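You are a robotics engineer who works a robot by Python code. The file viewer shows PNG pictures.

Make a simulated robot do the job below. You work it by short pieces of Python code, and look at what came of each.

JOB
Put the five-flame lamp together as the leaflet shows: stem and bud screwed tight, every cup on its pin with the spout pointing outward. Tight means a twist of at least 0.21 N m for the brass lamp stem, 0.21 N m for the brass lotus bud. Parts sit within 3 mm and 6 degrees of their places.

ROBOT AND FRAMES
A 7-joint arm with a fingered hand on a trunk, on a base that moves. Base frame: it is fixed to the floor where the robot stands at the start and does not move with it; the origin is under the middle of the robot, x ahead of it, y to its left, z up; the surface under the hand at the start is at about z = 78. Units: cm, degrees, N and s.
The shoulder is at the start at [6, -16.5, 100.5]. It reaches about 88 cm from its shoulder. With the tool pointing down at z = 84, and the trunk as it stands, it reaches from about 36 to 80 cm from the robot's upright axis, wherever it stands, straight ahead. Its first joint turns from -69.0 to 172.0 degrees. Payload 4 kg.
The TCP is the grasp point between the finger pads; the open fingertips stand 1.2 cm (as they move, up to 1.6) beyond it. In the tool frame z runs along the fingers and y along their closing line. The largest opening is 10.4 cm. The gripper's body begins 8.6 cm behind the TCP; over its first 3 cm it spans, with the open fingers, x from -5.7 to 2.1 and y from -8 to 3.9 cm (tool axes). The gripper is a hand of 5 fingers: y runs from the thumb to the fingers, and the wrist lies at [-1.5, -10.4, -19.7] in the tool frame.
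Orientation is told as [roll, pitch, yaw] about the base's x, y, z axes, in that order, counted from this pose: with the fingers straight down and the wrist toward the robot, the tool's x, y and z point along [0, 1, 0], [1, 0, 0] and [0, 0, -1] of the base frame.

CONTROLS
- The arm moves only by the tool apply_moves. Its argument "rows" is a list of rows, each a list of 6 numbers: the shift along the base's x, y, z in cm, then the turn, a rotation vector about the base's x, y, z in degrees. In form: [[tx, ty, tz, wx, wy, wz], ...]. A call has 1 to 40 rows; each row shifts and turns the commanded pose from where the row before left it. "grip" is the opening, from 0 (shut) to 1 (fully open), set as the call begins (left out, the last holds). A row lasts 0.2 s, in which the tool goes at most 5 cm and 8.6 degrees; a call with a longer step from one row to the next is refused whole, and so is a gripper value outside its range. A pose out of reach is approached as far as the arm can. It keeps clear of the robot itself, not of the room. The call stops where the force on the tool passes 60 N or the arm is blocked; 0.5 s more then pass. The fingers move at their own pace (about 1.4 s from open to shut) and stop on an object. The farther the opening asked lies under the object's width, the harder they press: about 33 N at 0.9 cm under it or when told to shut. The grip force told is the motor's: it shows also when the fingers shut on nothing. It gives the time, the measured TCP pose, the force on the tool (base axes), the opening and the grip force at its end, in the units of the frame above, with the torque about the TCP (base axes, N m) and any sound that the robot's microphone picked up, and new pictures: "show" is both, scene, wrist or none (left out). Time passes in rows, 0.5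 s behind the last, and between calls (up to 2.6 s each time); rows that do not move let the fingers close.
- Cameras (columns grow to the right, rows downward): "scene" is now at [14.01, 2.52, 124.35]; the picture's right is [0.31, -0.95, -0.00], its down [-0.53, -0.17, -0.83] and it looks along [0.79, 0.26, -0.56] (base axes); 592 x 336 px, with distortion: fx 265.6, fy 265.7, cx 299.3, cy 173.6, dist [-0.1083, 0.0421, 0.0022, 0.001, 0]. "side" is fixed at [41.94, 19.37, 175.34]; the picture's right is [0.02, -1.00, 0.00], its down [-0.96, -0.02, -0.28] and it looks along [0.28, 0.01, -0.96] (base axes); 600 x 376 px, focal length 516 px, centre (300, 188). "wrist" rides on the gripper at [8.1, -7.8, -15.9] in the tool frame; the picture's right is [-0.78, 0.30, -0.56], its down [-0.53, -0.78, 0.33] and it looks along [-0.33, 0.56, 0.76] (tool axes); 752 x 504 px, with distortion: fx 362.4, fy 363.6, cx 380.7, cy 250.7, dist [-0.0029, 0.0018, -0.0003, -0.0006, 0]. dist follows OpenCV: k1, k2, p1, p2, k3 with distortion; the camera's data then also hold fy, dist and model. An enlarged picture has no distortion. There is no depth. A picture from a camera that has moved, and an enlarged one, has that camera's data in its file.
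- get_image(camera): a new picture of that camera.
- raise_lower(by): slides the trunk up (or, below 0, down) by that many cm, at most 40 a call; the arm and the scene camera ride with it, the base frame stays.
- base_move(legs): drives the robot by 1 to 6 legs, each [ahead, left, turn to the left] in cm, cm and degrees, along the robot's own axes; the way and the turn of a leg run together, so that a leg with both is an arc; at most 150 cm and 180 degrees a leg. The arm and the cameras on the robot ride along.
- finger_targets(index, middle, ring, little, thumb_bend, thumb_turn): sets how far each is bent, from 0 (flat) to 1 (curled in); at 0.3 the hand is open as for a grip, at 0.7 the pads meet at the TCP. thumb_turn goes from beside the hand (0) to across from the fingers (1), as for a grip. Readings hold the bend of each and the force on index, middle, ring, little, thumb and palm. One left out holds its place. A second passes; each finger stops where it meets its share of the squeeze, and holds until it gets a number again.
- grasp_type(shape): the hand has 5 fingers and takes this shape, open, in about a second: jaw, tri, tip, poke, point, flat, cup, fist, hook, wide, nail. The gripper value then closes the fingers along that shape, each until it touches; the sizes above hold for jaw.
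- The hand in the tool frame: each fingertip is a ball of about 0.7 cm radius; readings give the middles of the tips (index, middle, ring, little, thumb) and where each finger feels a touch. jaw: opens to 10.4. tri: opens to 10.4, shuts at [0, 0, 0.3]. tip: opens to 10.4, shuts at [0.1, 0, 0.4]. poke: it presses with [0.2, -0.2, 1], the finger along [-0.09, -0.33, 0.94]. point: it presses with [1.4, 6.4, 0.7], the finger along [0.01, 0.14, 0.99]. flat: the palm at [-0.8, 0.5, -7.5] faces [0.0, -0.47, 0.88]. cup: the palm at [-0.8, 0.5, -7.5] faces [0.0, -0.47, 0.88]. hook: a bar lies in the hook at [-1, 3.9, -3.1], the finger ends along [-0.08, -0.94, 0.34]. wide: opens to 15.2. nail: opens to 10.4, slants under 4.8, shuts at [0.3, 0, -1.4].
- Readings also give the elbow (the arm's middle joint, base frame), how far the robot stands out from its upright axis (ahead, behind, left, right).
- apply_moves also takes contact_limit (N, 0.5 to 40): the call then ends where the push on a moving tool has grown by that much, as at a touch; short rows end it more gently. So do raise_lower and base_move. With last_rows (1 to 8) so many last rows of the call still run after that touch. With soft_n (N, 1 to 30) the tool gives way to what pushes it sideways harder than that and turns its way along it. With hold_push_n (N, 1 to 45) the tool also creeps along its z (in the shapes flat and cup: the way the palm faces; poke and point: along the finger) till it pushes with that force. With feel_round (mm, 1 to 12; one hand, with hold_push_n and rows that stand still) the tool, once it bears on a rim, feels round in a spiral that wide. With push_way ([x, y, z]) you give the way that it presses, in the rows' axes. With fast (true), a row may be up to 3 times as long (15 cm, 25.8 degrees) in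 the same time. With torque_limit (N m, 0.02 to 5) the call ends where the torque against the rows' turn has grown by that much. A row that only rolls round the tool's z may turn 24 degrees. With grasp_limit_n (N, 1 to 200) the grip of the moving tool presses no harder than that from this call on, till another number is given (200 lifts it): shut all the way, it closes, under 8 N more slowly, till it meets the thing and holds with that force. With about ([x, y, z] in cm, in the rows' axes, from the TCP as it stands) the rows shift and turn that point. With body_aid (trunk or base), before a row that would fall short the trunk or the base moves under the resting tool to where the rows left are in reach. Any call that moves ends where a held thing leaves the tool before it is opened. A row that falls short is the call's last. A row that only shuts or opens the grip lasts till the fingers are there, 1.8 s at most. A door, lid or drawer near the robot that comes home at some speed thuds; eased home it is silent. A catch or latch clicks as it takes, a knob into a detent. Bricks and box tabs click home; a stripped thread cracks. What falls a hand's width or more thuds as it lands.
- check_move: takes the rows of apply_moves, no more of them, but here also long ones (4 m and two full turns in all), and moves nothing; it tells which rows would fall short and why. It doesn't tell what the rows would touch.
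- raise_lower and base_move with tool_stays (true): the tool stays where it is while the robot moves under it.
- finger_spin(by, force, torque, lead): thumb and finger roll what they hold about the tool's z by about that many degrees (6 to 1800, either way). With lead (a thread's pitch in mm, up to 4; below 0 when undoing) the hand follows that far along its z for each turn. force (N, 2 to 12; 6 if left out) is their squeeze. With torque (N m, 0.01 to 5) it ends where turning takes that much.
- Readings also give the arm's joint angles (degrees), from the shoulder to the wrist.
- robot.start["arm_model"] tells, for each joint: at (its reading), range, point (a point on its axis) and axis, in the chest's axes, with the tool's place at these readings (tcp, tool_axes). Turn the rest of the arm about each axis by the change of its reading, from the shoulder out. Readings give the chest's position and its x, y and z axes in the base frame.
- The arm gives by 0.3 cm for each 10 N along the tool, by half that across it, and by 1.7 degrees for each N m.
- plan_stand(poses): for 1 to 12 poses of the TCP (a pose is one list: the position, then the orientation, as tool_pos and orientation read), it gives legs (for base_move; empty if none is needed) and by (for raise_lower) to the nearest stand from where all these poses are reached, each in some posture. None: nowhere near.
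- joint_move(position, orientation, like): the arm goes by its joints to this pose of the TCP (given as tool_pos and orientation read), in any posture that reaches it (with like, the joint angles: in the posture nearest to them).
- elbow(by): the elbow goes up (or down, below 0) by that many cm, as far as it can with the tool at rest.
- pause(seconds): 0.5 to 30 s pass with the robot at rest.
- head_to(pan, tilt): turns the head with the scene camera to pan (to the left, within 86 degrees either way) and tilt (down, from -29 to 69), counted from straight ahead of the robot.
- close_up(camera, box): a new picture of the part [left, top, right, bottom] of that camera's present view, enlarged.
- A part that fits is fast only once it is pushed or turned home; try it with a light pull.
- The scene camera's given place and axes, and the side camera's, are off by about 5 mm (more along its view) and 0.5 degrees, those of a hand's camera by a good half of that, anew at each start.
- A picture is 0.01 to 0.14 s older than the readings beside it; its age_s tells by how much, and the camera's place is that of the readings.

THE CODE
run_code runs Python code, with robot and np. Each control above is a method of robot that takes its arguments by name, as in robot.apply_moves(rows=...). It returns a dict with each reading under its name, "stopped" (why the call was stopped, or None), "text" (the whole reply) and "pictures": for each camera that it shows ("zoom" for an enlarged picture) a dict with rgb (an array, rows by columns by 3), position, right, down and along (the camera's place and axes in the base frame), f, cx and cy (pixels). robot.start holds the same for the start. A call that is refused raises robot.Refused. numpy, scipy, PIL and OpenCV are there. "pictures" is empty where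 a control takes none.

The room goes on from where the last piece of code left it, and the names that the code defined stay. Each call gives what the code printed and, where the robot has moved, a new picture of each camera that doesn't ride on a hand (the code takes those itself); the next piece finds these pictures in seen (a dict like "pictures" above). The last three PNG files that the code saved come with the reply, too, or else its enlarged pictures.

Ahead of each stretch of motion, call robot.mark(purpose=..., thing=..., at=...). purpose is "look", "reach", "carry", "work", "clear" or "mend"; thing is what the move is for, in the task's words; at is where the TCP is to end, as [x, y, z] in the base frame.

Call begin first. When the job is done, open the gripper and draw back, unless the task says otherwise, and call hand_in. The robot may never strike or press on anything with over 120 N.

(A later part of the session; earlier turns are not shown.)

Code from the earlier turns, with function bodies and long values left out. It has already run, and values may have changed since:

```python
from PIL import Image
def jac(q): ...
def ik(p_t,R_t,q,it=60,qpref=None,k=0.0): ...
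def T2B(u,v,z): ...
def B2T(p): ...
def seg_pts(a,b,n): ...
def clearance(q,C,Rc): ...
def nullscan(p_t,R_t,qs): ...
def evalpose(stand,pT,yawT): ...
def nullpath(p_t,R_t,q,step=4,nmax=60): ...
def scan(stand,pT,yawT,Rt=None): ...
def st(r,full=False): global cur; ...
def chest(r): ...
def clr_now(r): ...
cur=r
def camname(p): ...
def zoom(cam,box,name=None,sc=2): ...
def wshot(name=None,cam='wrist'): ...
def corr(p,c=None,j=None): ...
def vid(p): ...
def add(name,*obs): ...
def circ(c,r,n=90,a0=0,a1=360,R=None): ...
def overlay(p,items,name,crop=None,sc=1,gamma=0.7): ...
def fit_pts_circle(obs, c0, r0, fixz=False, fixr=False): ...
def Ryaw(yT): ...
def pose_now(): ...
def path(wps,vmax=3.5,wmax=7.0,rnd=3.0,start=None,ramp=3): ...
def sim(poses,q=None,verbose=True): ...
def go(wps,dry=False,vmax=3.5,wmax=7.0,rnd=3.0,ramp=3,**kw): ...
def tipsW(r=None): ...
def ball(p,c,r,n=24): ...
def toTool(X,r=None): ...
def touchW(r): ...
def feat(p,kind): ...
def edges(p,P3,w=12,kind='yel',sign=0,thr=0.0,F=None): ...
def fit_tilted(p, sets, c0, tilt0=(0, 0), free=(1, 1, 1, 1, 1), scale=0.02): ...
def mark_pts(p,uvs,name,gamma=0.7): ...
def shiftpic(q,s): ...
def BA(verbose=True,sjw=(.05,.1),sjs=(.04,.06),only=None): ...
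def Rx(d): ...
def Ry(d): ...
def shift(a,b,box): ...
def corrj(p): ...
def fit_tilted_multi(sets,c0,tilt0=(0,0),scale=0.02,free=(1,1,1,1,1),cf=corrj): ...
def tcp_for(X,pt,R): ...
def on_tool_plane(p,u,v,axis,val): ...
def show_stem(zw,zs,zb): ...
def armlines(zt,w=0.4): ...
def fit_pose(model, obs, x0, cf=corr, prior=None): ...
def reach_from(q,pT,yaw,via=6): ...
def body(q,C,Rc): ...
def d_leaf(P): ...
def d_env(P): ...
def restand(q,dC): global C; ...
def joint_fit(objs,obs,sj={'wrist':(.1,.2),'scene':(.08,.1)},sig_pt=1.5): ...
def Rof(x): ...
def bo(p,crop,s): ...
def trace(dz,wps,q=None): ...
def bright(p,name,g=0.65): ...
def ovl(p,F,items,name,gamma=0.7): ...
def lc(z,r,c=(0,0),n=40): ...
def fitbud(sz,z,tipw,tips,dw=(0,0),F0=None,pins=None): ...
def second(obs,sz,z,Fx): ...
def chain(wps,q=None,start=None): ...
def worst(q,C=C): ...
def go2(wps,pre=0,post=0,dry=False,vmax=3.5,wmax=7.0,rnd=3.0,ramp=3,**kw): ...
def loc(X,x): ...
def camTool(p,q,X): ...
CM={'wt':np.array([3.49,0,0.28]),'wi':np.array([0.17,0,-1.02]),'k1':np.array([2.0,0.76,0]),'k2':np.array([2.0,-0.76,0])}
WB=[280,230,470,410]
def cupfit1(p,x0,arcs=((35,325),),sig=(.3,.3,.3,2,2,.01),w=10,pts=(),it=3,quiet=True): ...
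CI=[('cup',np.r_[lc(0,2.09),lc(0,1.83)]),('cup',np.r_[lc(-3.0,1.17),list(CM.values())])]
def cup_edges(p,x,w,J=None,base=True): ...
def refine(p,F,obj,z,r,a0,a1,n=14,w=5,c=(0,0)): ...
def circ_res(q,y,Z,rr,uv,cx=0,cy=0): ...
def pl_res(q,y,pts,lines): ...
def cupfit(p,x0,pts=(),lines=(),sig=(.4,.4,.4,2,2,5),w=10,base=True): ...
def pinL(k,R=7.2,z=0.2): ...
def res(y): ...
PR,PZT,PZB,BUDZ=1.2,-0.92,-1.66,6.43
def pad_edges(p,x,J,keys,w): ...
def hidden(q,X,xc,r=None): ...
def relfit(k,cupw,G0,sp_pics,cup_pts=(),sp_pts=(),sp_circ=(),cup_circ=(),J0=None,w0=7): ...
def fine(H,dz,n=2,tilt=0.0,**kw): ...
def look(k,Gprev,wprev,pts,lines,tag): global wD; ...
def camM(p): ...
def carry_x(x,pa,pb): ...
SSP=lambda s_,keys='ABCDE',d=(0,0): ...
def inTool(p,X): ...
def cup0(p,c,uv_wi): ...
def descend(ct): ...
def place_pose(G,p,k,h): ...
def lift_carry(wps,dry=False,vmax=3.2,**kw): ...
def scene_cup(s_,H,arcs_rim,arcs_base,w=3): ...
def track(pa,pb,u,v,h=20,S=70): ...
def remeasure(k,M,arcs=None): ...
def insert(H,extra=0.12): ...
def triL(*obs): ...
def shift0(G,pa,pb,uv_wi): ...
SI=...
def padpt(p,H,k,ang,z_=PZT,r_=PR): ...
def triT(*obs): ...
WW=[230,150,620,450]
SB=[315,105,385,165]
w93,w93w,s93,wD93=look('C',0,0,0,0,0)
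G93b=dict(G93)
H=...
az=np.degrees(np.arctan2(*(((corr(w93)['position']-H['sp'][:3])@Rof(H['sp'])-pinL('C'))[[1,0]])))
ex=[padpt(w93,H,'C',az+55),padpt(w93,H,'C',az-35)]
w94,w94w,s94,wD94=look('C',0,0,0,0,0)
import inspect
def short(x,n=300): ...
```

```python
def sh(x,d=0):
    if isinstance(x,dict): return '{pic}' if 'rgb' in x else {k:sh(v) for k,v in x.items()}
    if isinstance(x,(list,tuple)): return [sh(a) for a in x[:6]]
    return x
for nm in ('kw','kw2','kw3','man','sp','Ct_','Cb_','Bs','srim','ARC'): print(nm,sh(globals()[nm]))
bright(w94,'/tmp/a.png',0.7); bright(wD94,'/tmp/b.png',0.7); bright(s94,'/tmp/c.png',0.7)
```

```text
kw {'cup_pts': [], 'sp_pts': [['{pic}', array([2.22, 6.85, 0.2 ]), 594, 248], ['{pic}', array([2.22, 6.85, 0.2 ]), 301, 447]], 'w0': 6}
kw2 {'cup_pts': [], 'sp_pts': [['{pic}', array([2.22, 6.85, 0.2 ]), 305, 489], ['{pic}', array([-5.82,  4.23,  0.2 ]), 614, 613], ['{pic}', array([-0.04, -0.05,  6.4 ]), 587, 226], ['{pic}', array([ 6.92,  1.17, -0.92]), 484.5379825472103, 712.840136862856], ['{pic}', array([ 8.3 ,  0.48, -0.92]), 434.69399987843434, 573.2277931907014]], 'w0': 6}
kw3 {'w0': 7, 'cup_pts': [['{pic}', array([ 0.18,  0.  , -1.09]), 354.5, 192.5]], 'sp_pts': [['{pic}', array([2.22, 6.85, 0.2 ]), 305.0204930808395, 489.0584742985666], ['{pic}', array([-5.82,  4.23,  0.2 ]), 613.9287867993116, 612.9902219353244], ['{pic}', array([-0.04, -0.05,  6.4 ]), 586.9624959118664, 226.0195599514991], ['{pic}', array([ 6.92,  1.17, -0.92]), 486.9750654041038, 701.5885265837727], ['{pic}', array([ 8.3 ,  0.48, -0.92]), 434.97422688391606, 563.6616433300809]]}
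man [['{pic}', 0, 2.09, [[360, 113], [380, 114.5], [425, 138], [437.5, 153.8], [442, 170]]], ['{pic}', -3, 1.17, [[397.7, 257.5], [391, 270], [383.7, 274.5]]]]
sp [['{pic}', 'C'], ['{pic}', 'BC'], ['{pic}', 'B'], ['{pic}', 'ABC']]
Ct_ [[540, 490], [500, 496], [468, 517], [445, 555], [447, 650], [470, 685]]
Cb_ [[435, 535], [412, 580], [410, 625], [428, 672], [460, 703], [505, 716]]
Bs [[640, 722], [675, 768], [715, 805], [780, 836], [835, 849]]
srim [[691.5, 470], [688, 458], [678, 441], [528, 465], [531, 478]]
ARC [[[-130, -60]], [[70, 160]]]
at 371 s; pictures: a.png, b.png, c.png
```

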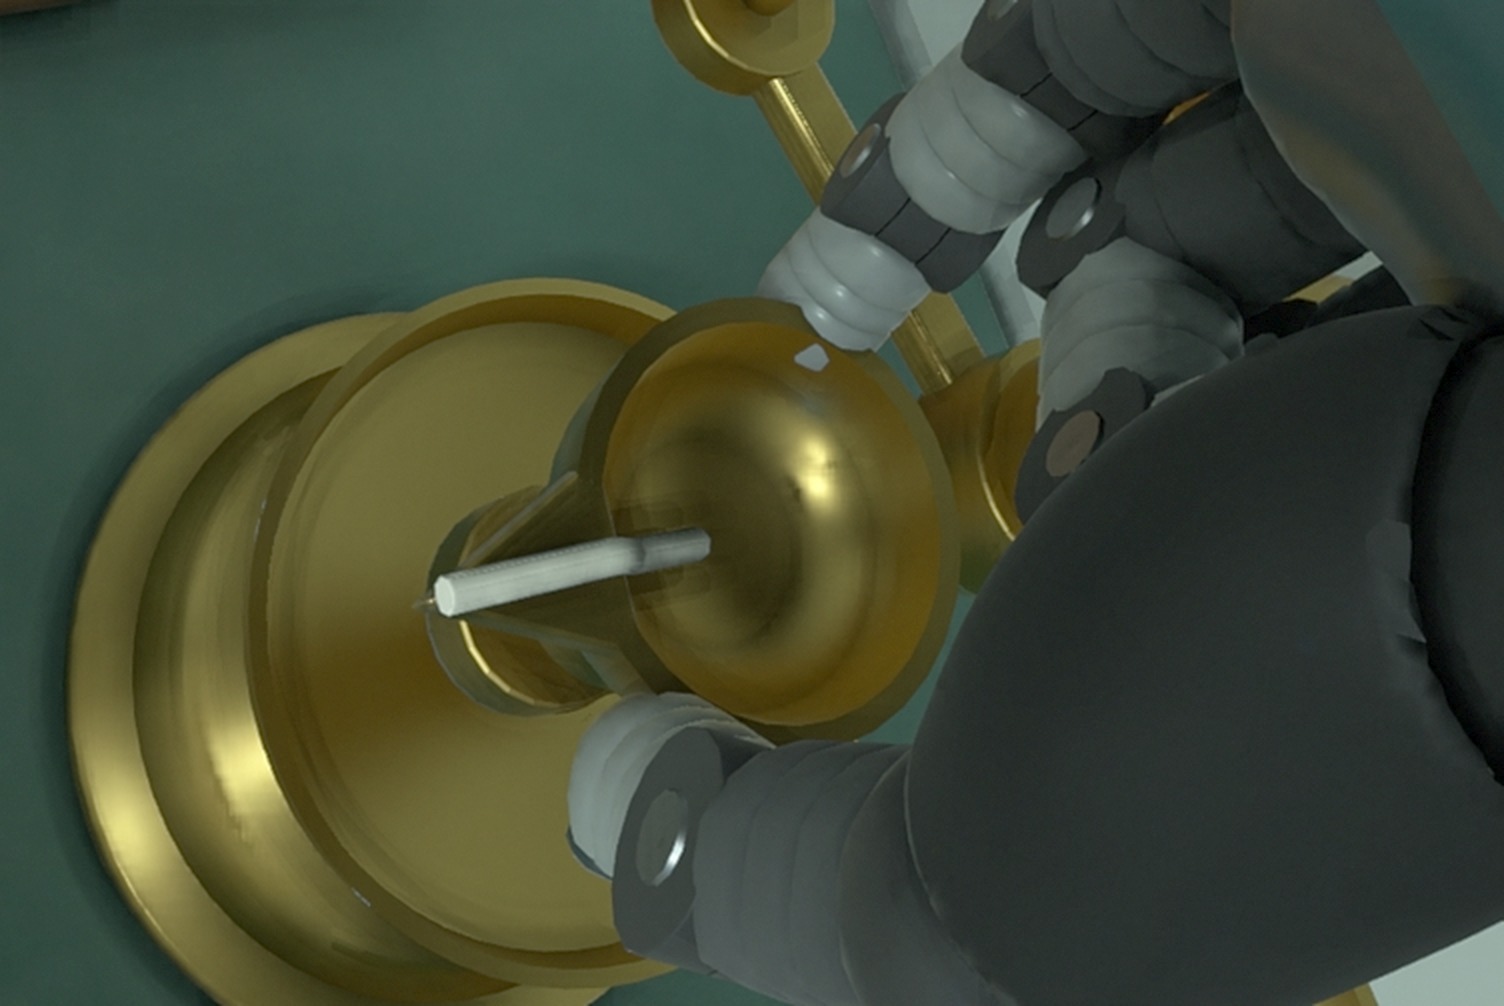

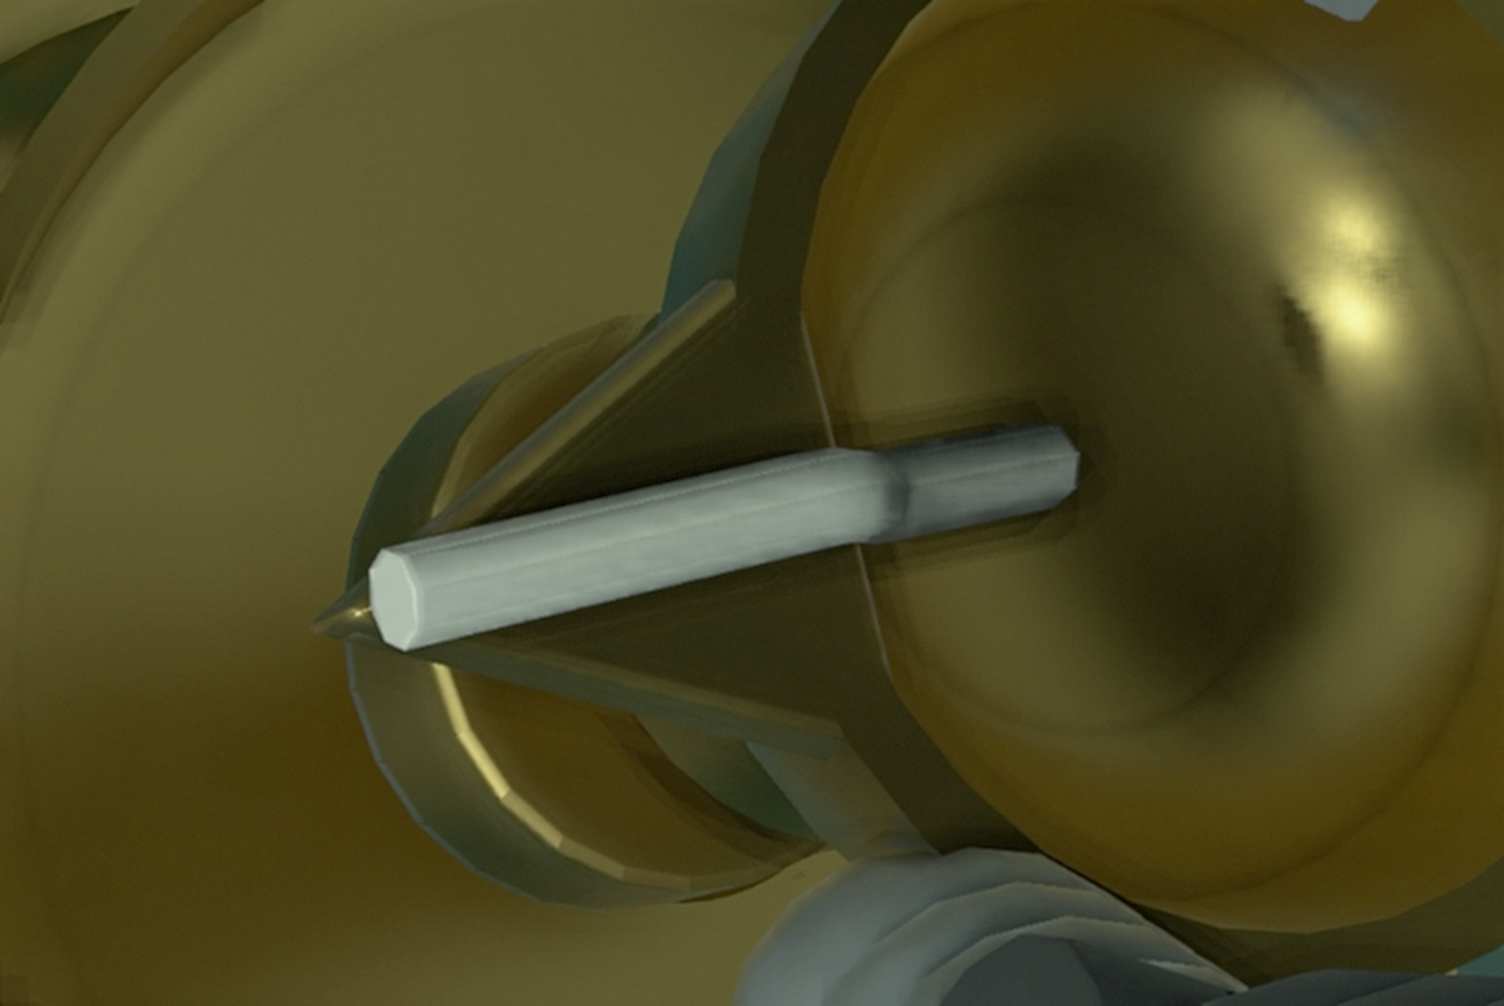

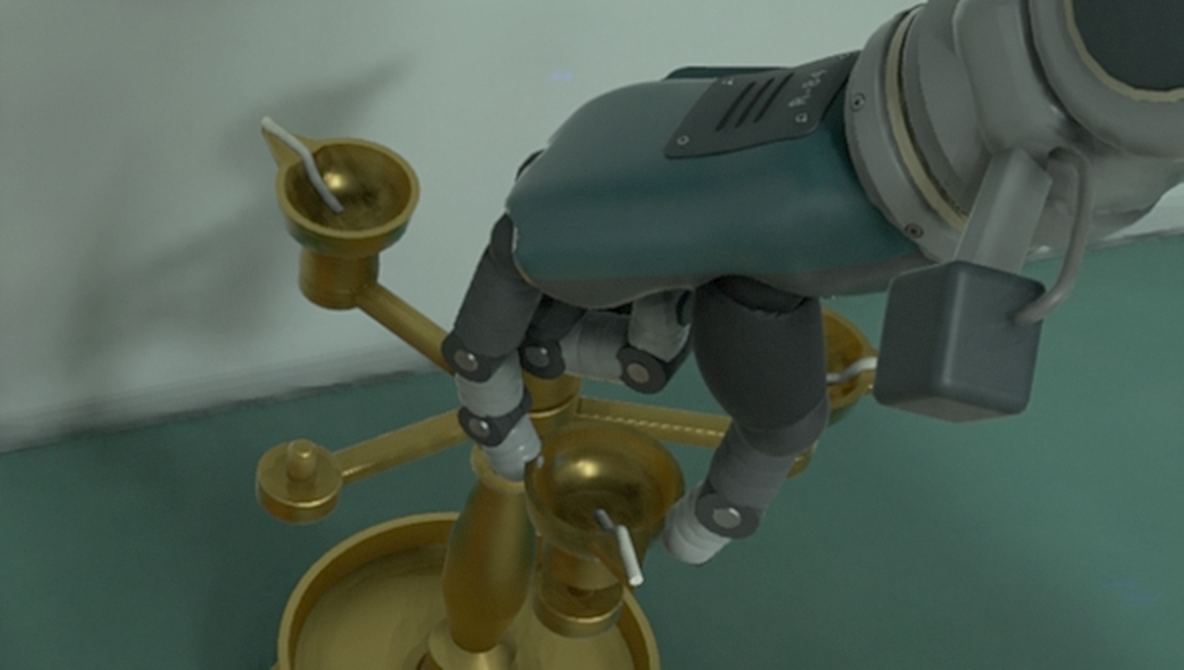

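```python
x0=carry_x(G93b['cup'],w93,w94)
G94=cupfit(w94,x0,pts=[(CM['k1'],623,647),(CM['k2'],576,474)],lines=[((np.array([1.85,0,0.1]),CM['wt']),500,583),((np.array([1.85,0,0.1]),CM['wt']),580,563)],w=6,base=False)
Ct=[(630,316),(545,345),(495,390),(455,450),(440,700),(497,795),(555,845),(625,887),(690,893),(750,885)]
Cb=[(470,378),(420,418),(385,470),(347,650),(380,765),(422,830),(475,875),(540,902)]
Bs4=[(635,715),(670,762),(715,803),(770,830),(815,842)]
H94=relfit('C',w94,G94,[(w94w,'BC'),(s94,'B')],cup_pts=[(s94,CM['wt'],636,581),(s94,CM['wi'],600,514)],sp_pts=[(s94,pinL('B'),301,447)],
  sp_circ=[(wD94,PZT,PR,Ct,'C'),(wD94,PZB,PR,Cb,'C')],cup_circ=[(wD94,-3.0,1.17,Bs4)],w0=6)
ovl(wD94,H94,CI+SI,'/tmp/a.png'); ovl(s94,H94,CI+SI,'/tmp/b.png')
```

```text
cup [ 64.68   5.84 101.22  -0.45  -0.36 153.04] n 57 inl 57 base 0 | tool rim [-0.02 -0.21 -0.23] bottom [-0.07 -0.2   2.77] o 129.0 ptres [-1.3  0.4  0.8  0.   0.3 -0.5]
res [(57, 0.6), (6, 0.5), (2, 1.9), (2, 1.2), (2, 1.9), (5, 0.4), (10, 0.7), (8, 0.5), (47, 0.7), (28, 0.4), (96, 0.1)]
sp [71.2   2.68 97.66 -0.01  0.08  9.29] cup [ 64.79   5.94 101.06  -0.59   0.   153.08]
bottom - pin top [ 0.02 -0.01  0.19] +- [0.03 0.03 0.05] tilt [-0.58 -0.08] yaw err -0.2
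at 371 s; pictures: a.png, b.png
```

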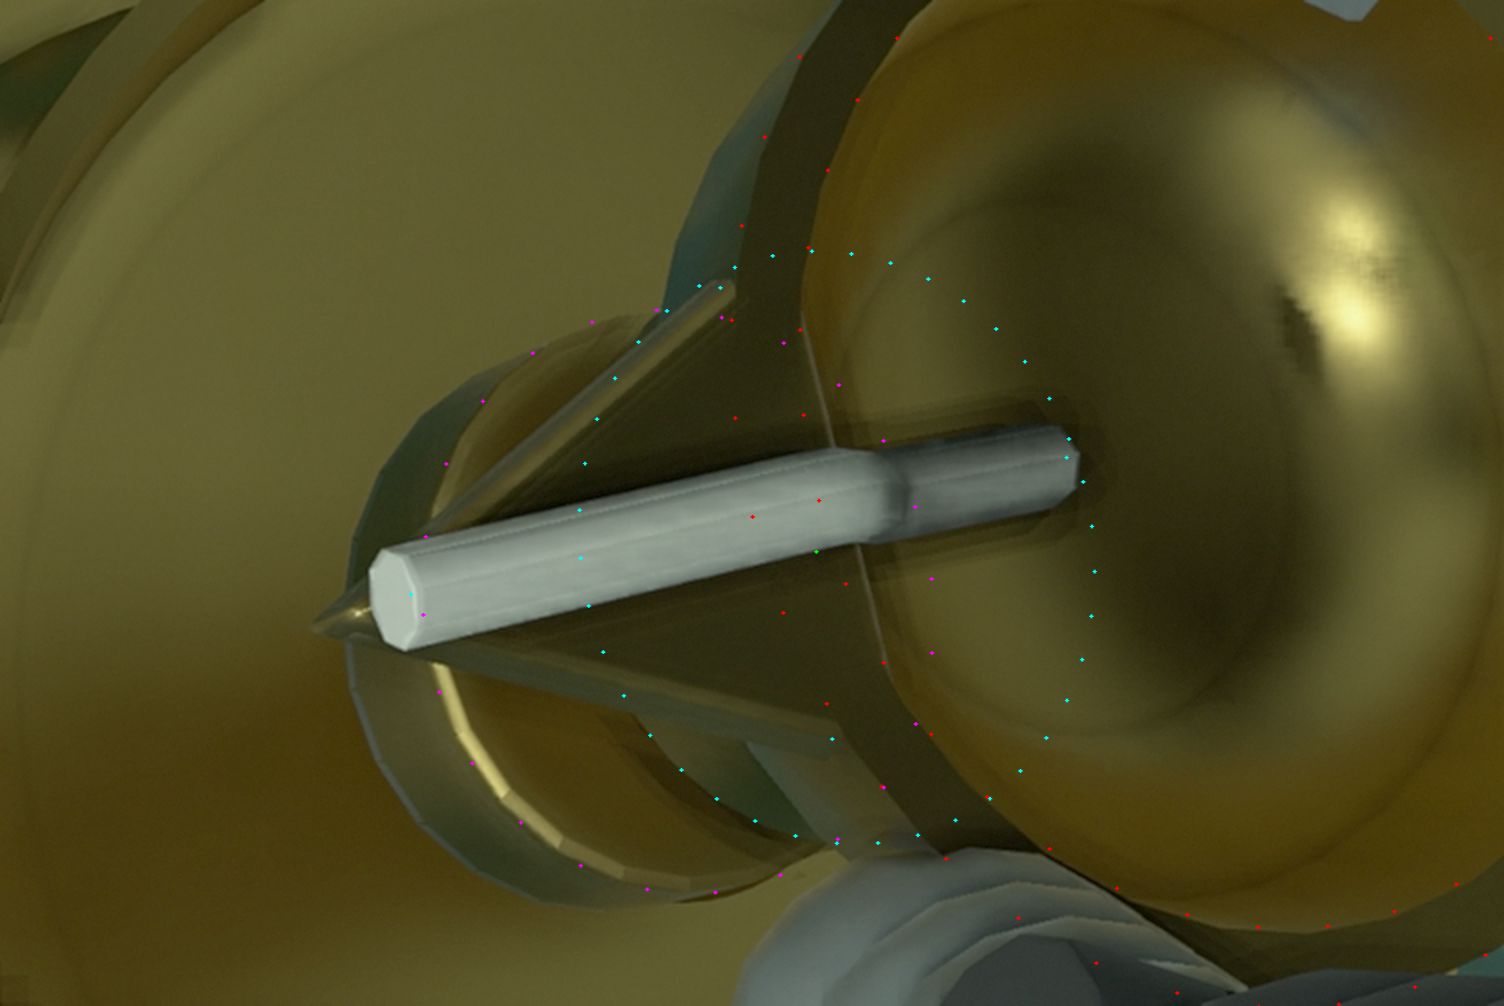

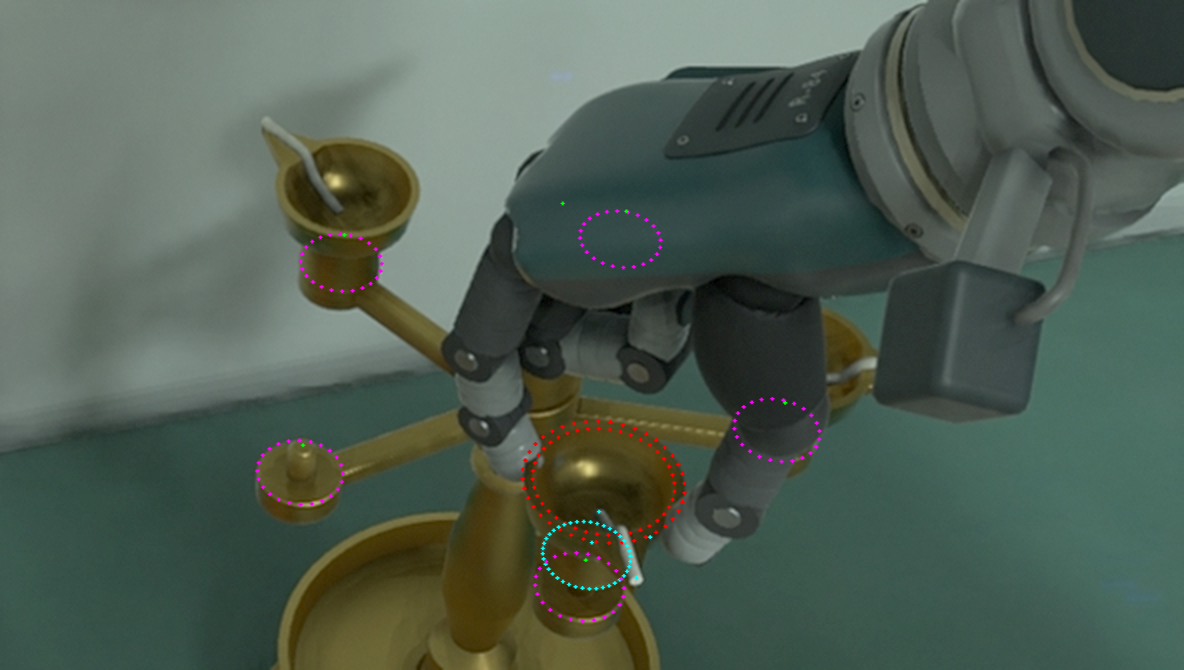

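```python
H=H94
p0,_=pose_now()
robot.mark(purpose='carry',thing='cup',at=[float(p0[0]),float(p0[1]),99.6])
r=insert(H)
w95,w95w,s95,wD95=look('C',0,0,0,0,0)
bright(w95,'/tmp/a.png',0.7); bright(wD95,'/tmp/b.png',0.7); bright(s95,'/tmp/c.png',0.7)
```

```text
t 373.6 stop None pos [64.85, 5.97, 99.69] T [59.14 27.27 99.69] ori [0.3, -0.1, 24.0] F [-0.5, -0.1, 0.8] M [0.01, -0.05, 0.01] gap 3.45 gf 3.1
   q [78.4, 63.2, -102.1, 83.9, 110.2, -34.4, -37.0] elbowT [ 24.34  10.53 132.27] ff [5.1, 0.0, 0.1, 0.0, 5.3, 0.0] clr 7.7
   extra {'touch': [[-0.07, 1.95, 0.26], None, None, None, [0.21, -2.07, 0.15]], "joints allow a turn about the tool's z of": [10.0, -130.0]}
at 374 s; pictures: scene, side, a.png, b.png, c.png
```

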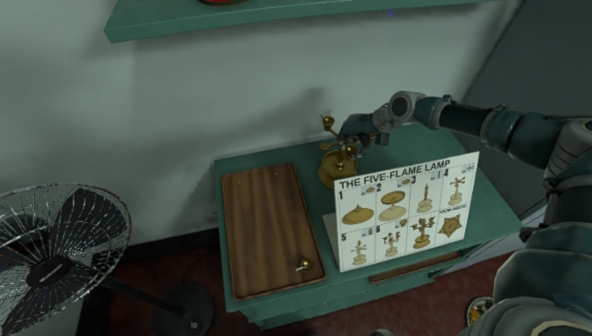

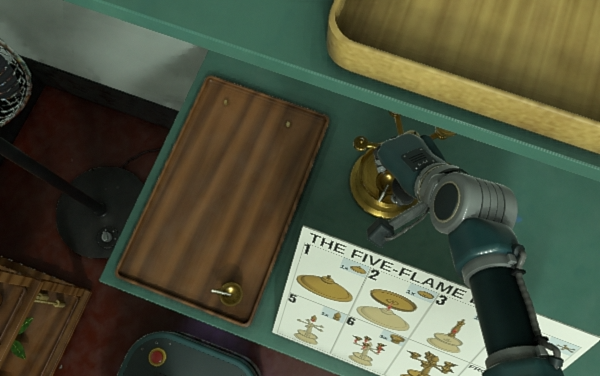

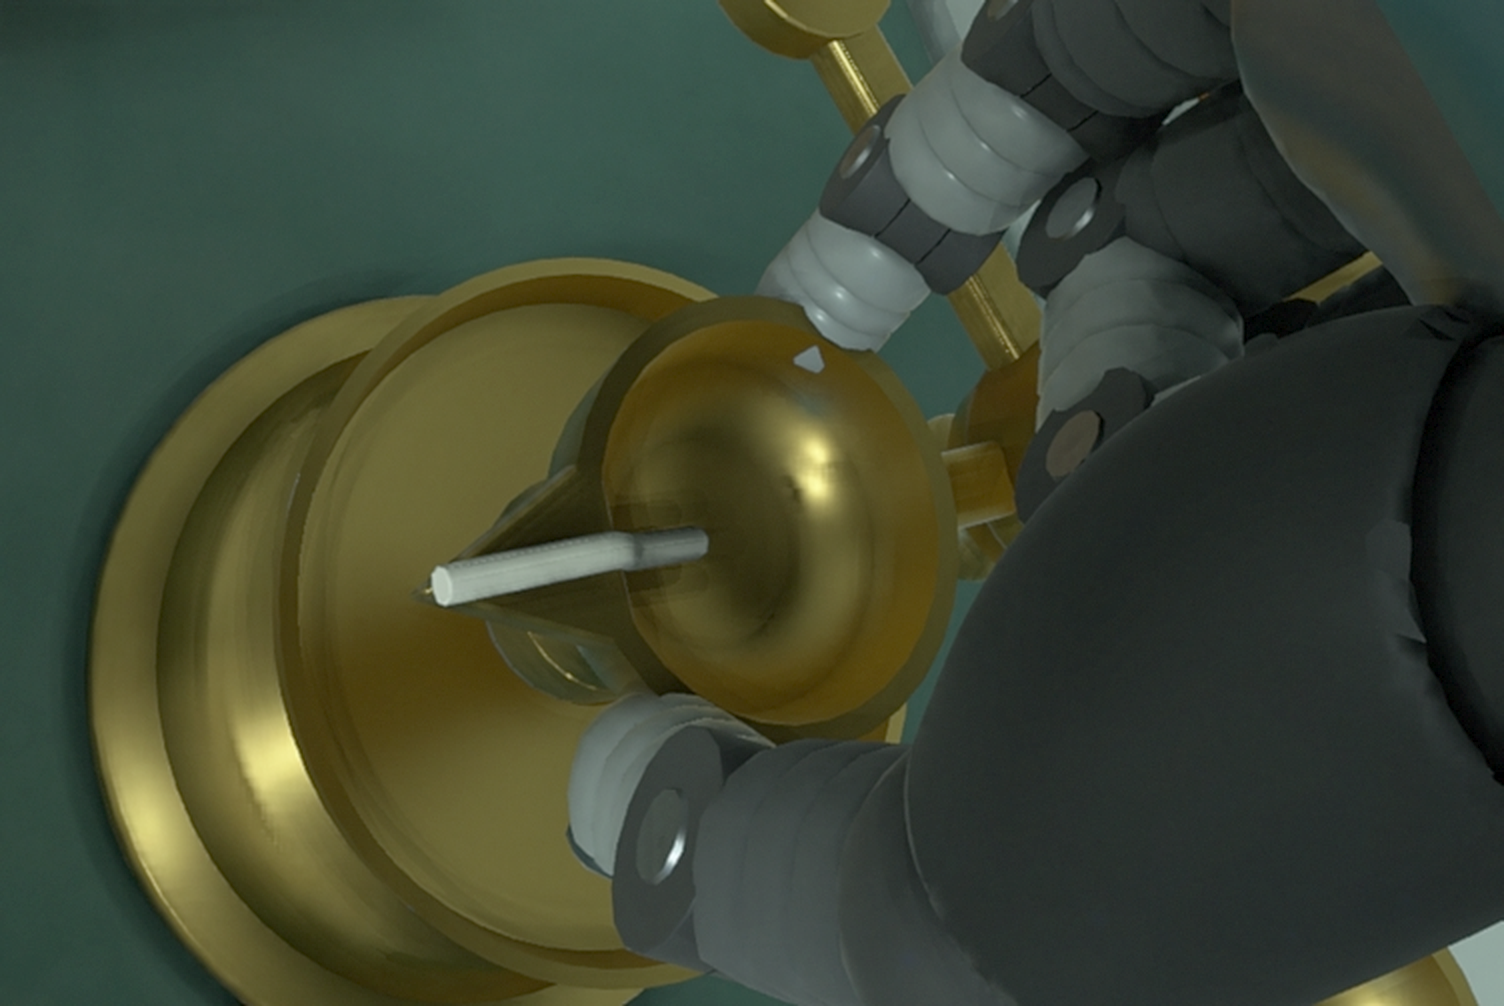

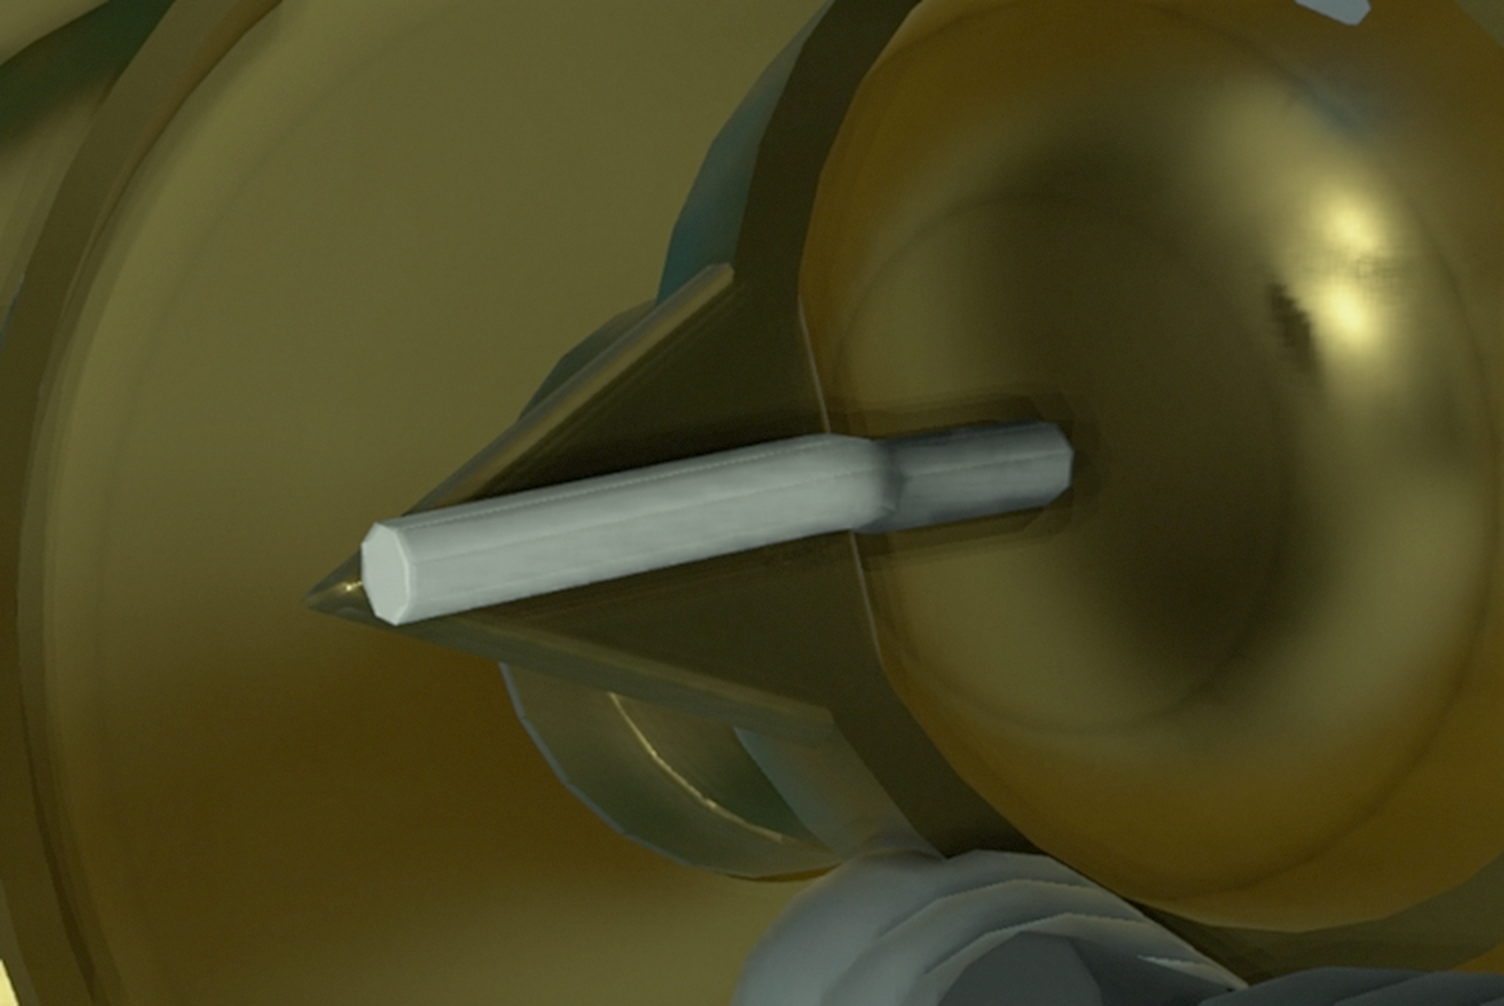

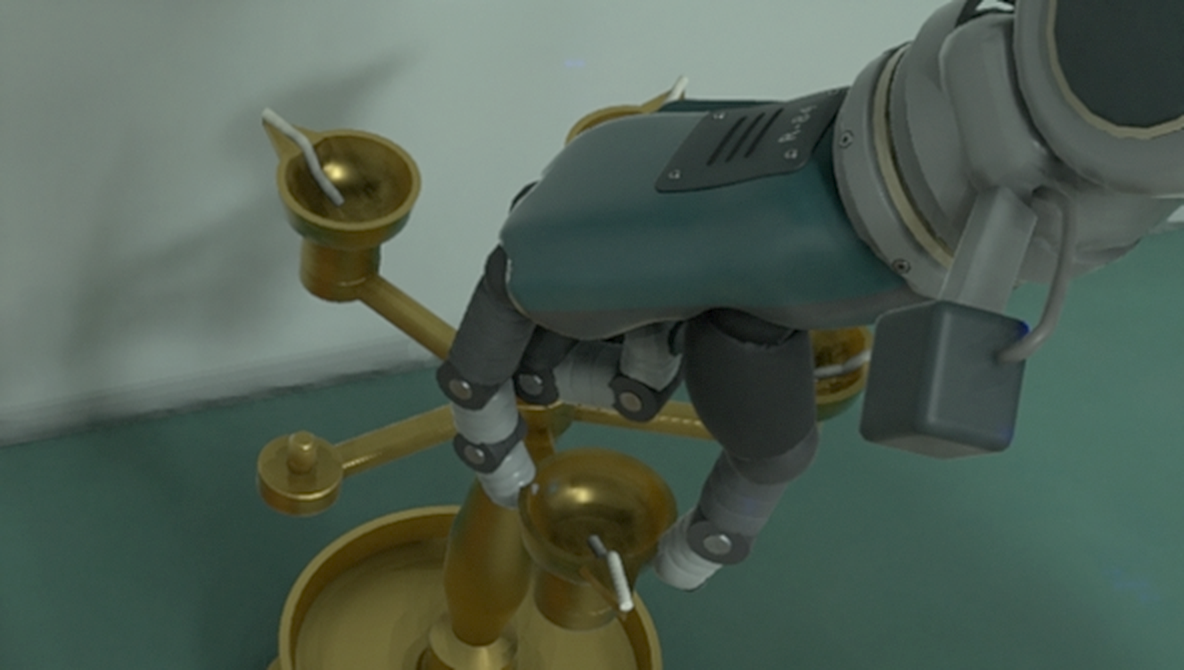

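```python
p0,_=pose_now()
robot.mark(purpose='clear',thing='cup',at=[float(p0[0]),float(p0[1]),float(p0[2]+8)])
r=st(robot.apply_moves(rows=[[0]*6]*2,grip=0.53))
w96,w96w,s96,wD96=look('C',0,0,0,0,0)
bright(w96,'/tmp/a.png',0.7); bright(s96,'/tmp/c.png',0.7)
```

```text
t 375.5 stop None pos [64.85, 5.91, 99.62] T [59.16 27.22 99.62] ori [0.3, -0.1, 24.0] F [0.0, -0.2, -0.3] M [0.0, 0.02, -0.01] gap 5.53 gf 0.1
   q [78.3, 63.2, -102.1, 83.9, 110.1, -34.3, -37.0] elbowT [ 24.34  10.53 132.27] ff [0.0, 0.0, 0.1, 0.0, 0.1, 0.1] clr 7.7
   extra {'mean force': [-0.02, -0.1, 0.21], "joints allow a turn about the tool's z of": [10.0, -130.0]}
at 376 s; pictures: scene, side, a.png, c.png
```

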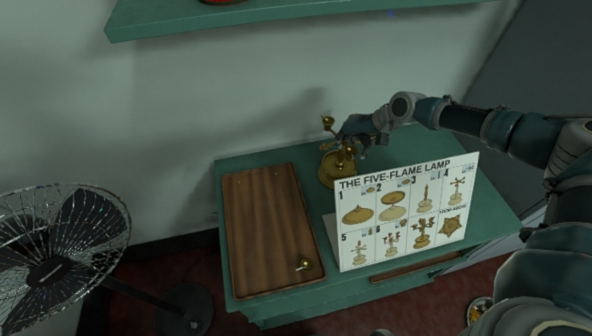

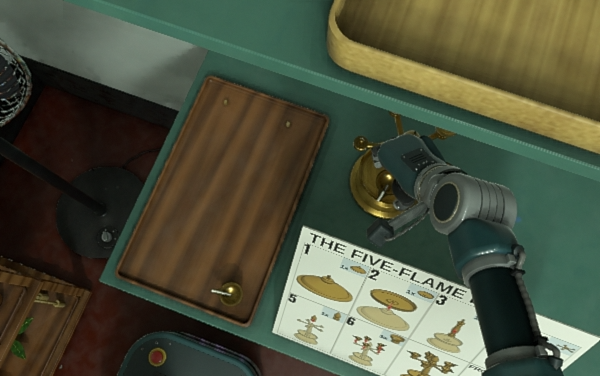

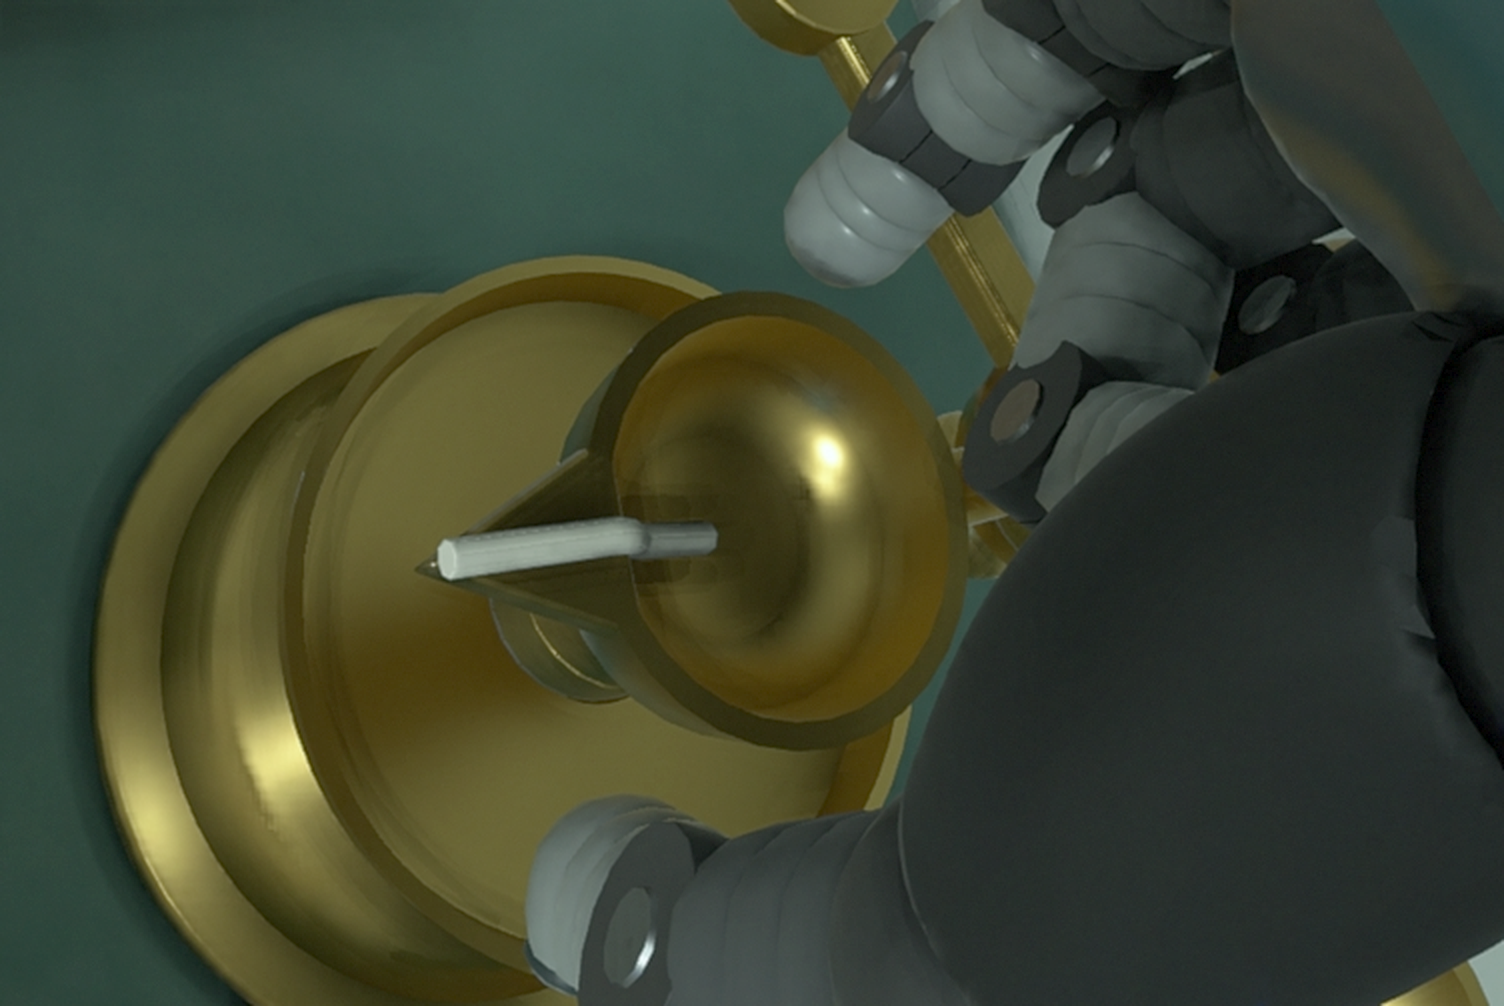

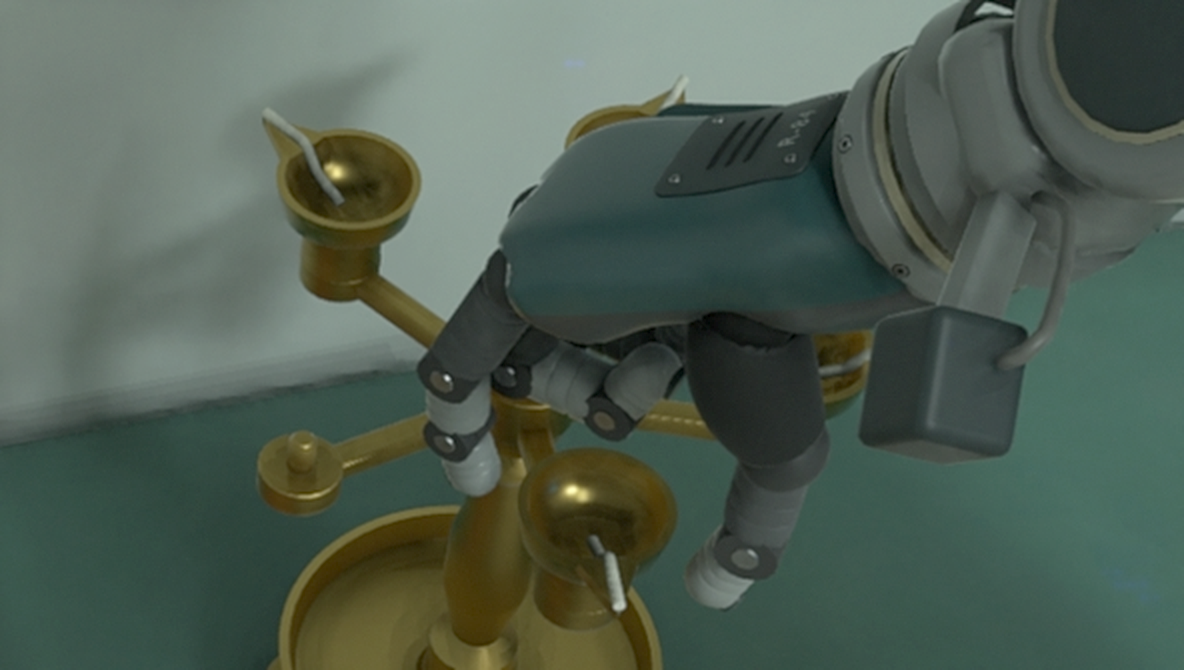

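```python
x0=carry_x(G94['cup'],w94,w96); x0[5]-=5
G96=cupfit(w96,shift0({'cup':x0},w96,w96,(714,538)),pts=[(CM['wi'],714,538),(CM['wt'],448,559),(CM['k1'],616,624),(CM['k2'],586,452)],w=8,base=False)
H96=relfit('C',w96,G96,[(w96w,'BC'),(s96,'B')],cup_pts=[(s96,CM['wt'],619,607),(s96,CM['wi'],594,538)],sp_pts=[(s96,pinL('B'),301,438)],w0=6)
ovl(w96,H96,CI+SI,'/tmp/a.png'); ovl(s96,H96,CI+SI,'/tmp/b.png'); bright(wD96,'/tmp/c.png',0.7)
```

```text
cup [ 64.66   5.89  99.89  -0.25  -0.34 148.8 ] n 54 inl 54 base 0 | tool rim [ 0.06 -0.18 -0.27] bottom [ 0.02 -0.18  2.73] o 124.8 ptres [-3.1 -0.9  1.6 -0.6  1.2  2.3  0.4 -0.2]
res [(54, 0.6), (8, 0.8), (2, 2.1), (2, 1.7), (2, 1.8), (45, 0.7), (28, 0.6), (96, 0.1)]
sp [71.2   2.68 97.66 -0.03  0.1   9.27] cup [ 64.78   5.96  99.75  -0.29  -0.45 148.9 ]
bottom - pin top [ 0.03  0.02 -1.12] +- [0.04 0.03 0.06] tilt [-0.26 -0.55] yaw err -4.4
at 376 s; pictures: a.png, b.png, c.png
```

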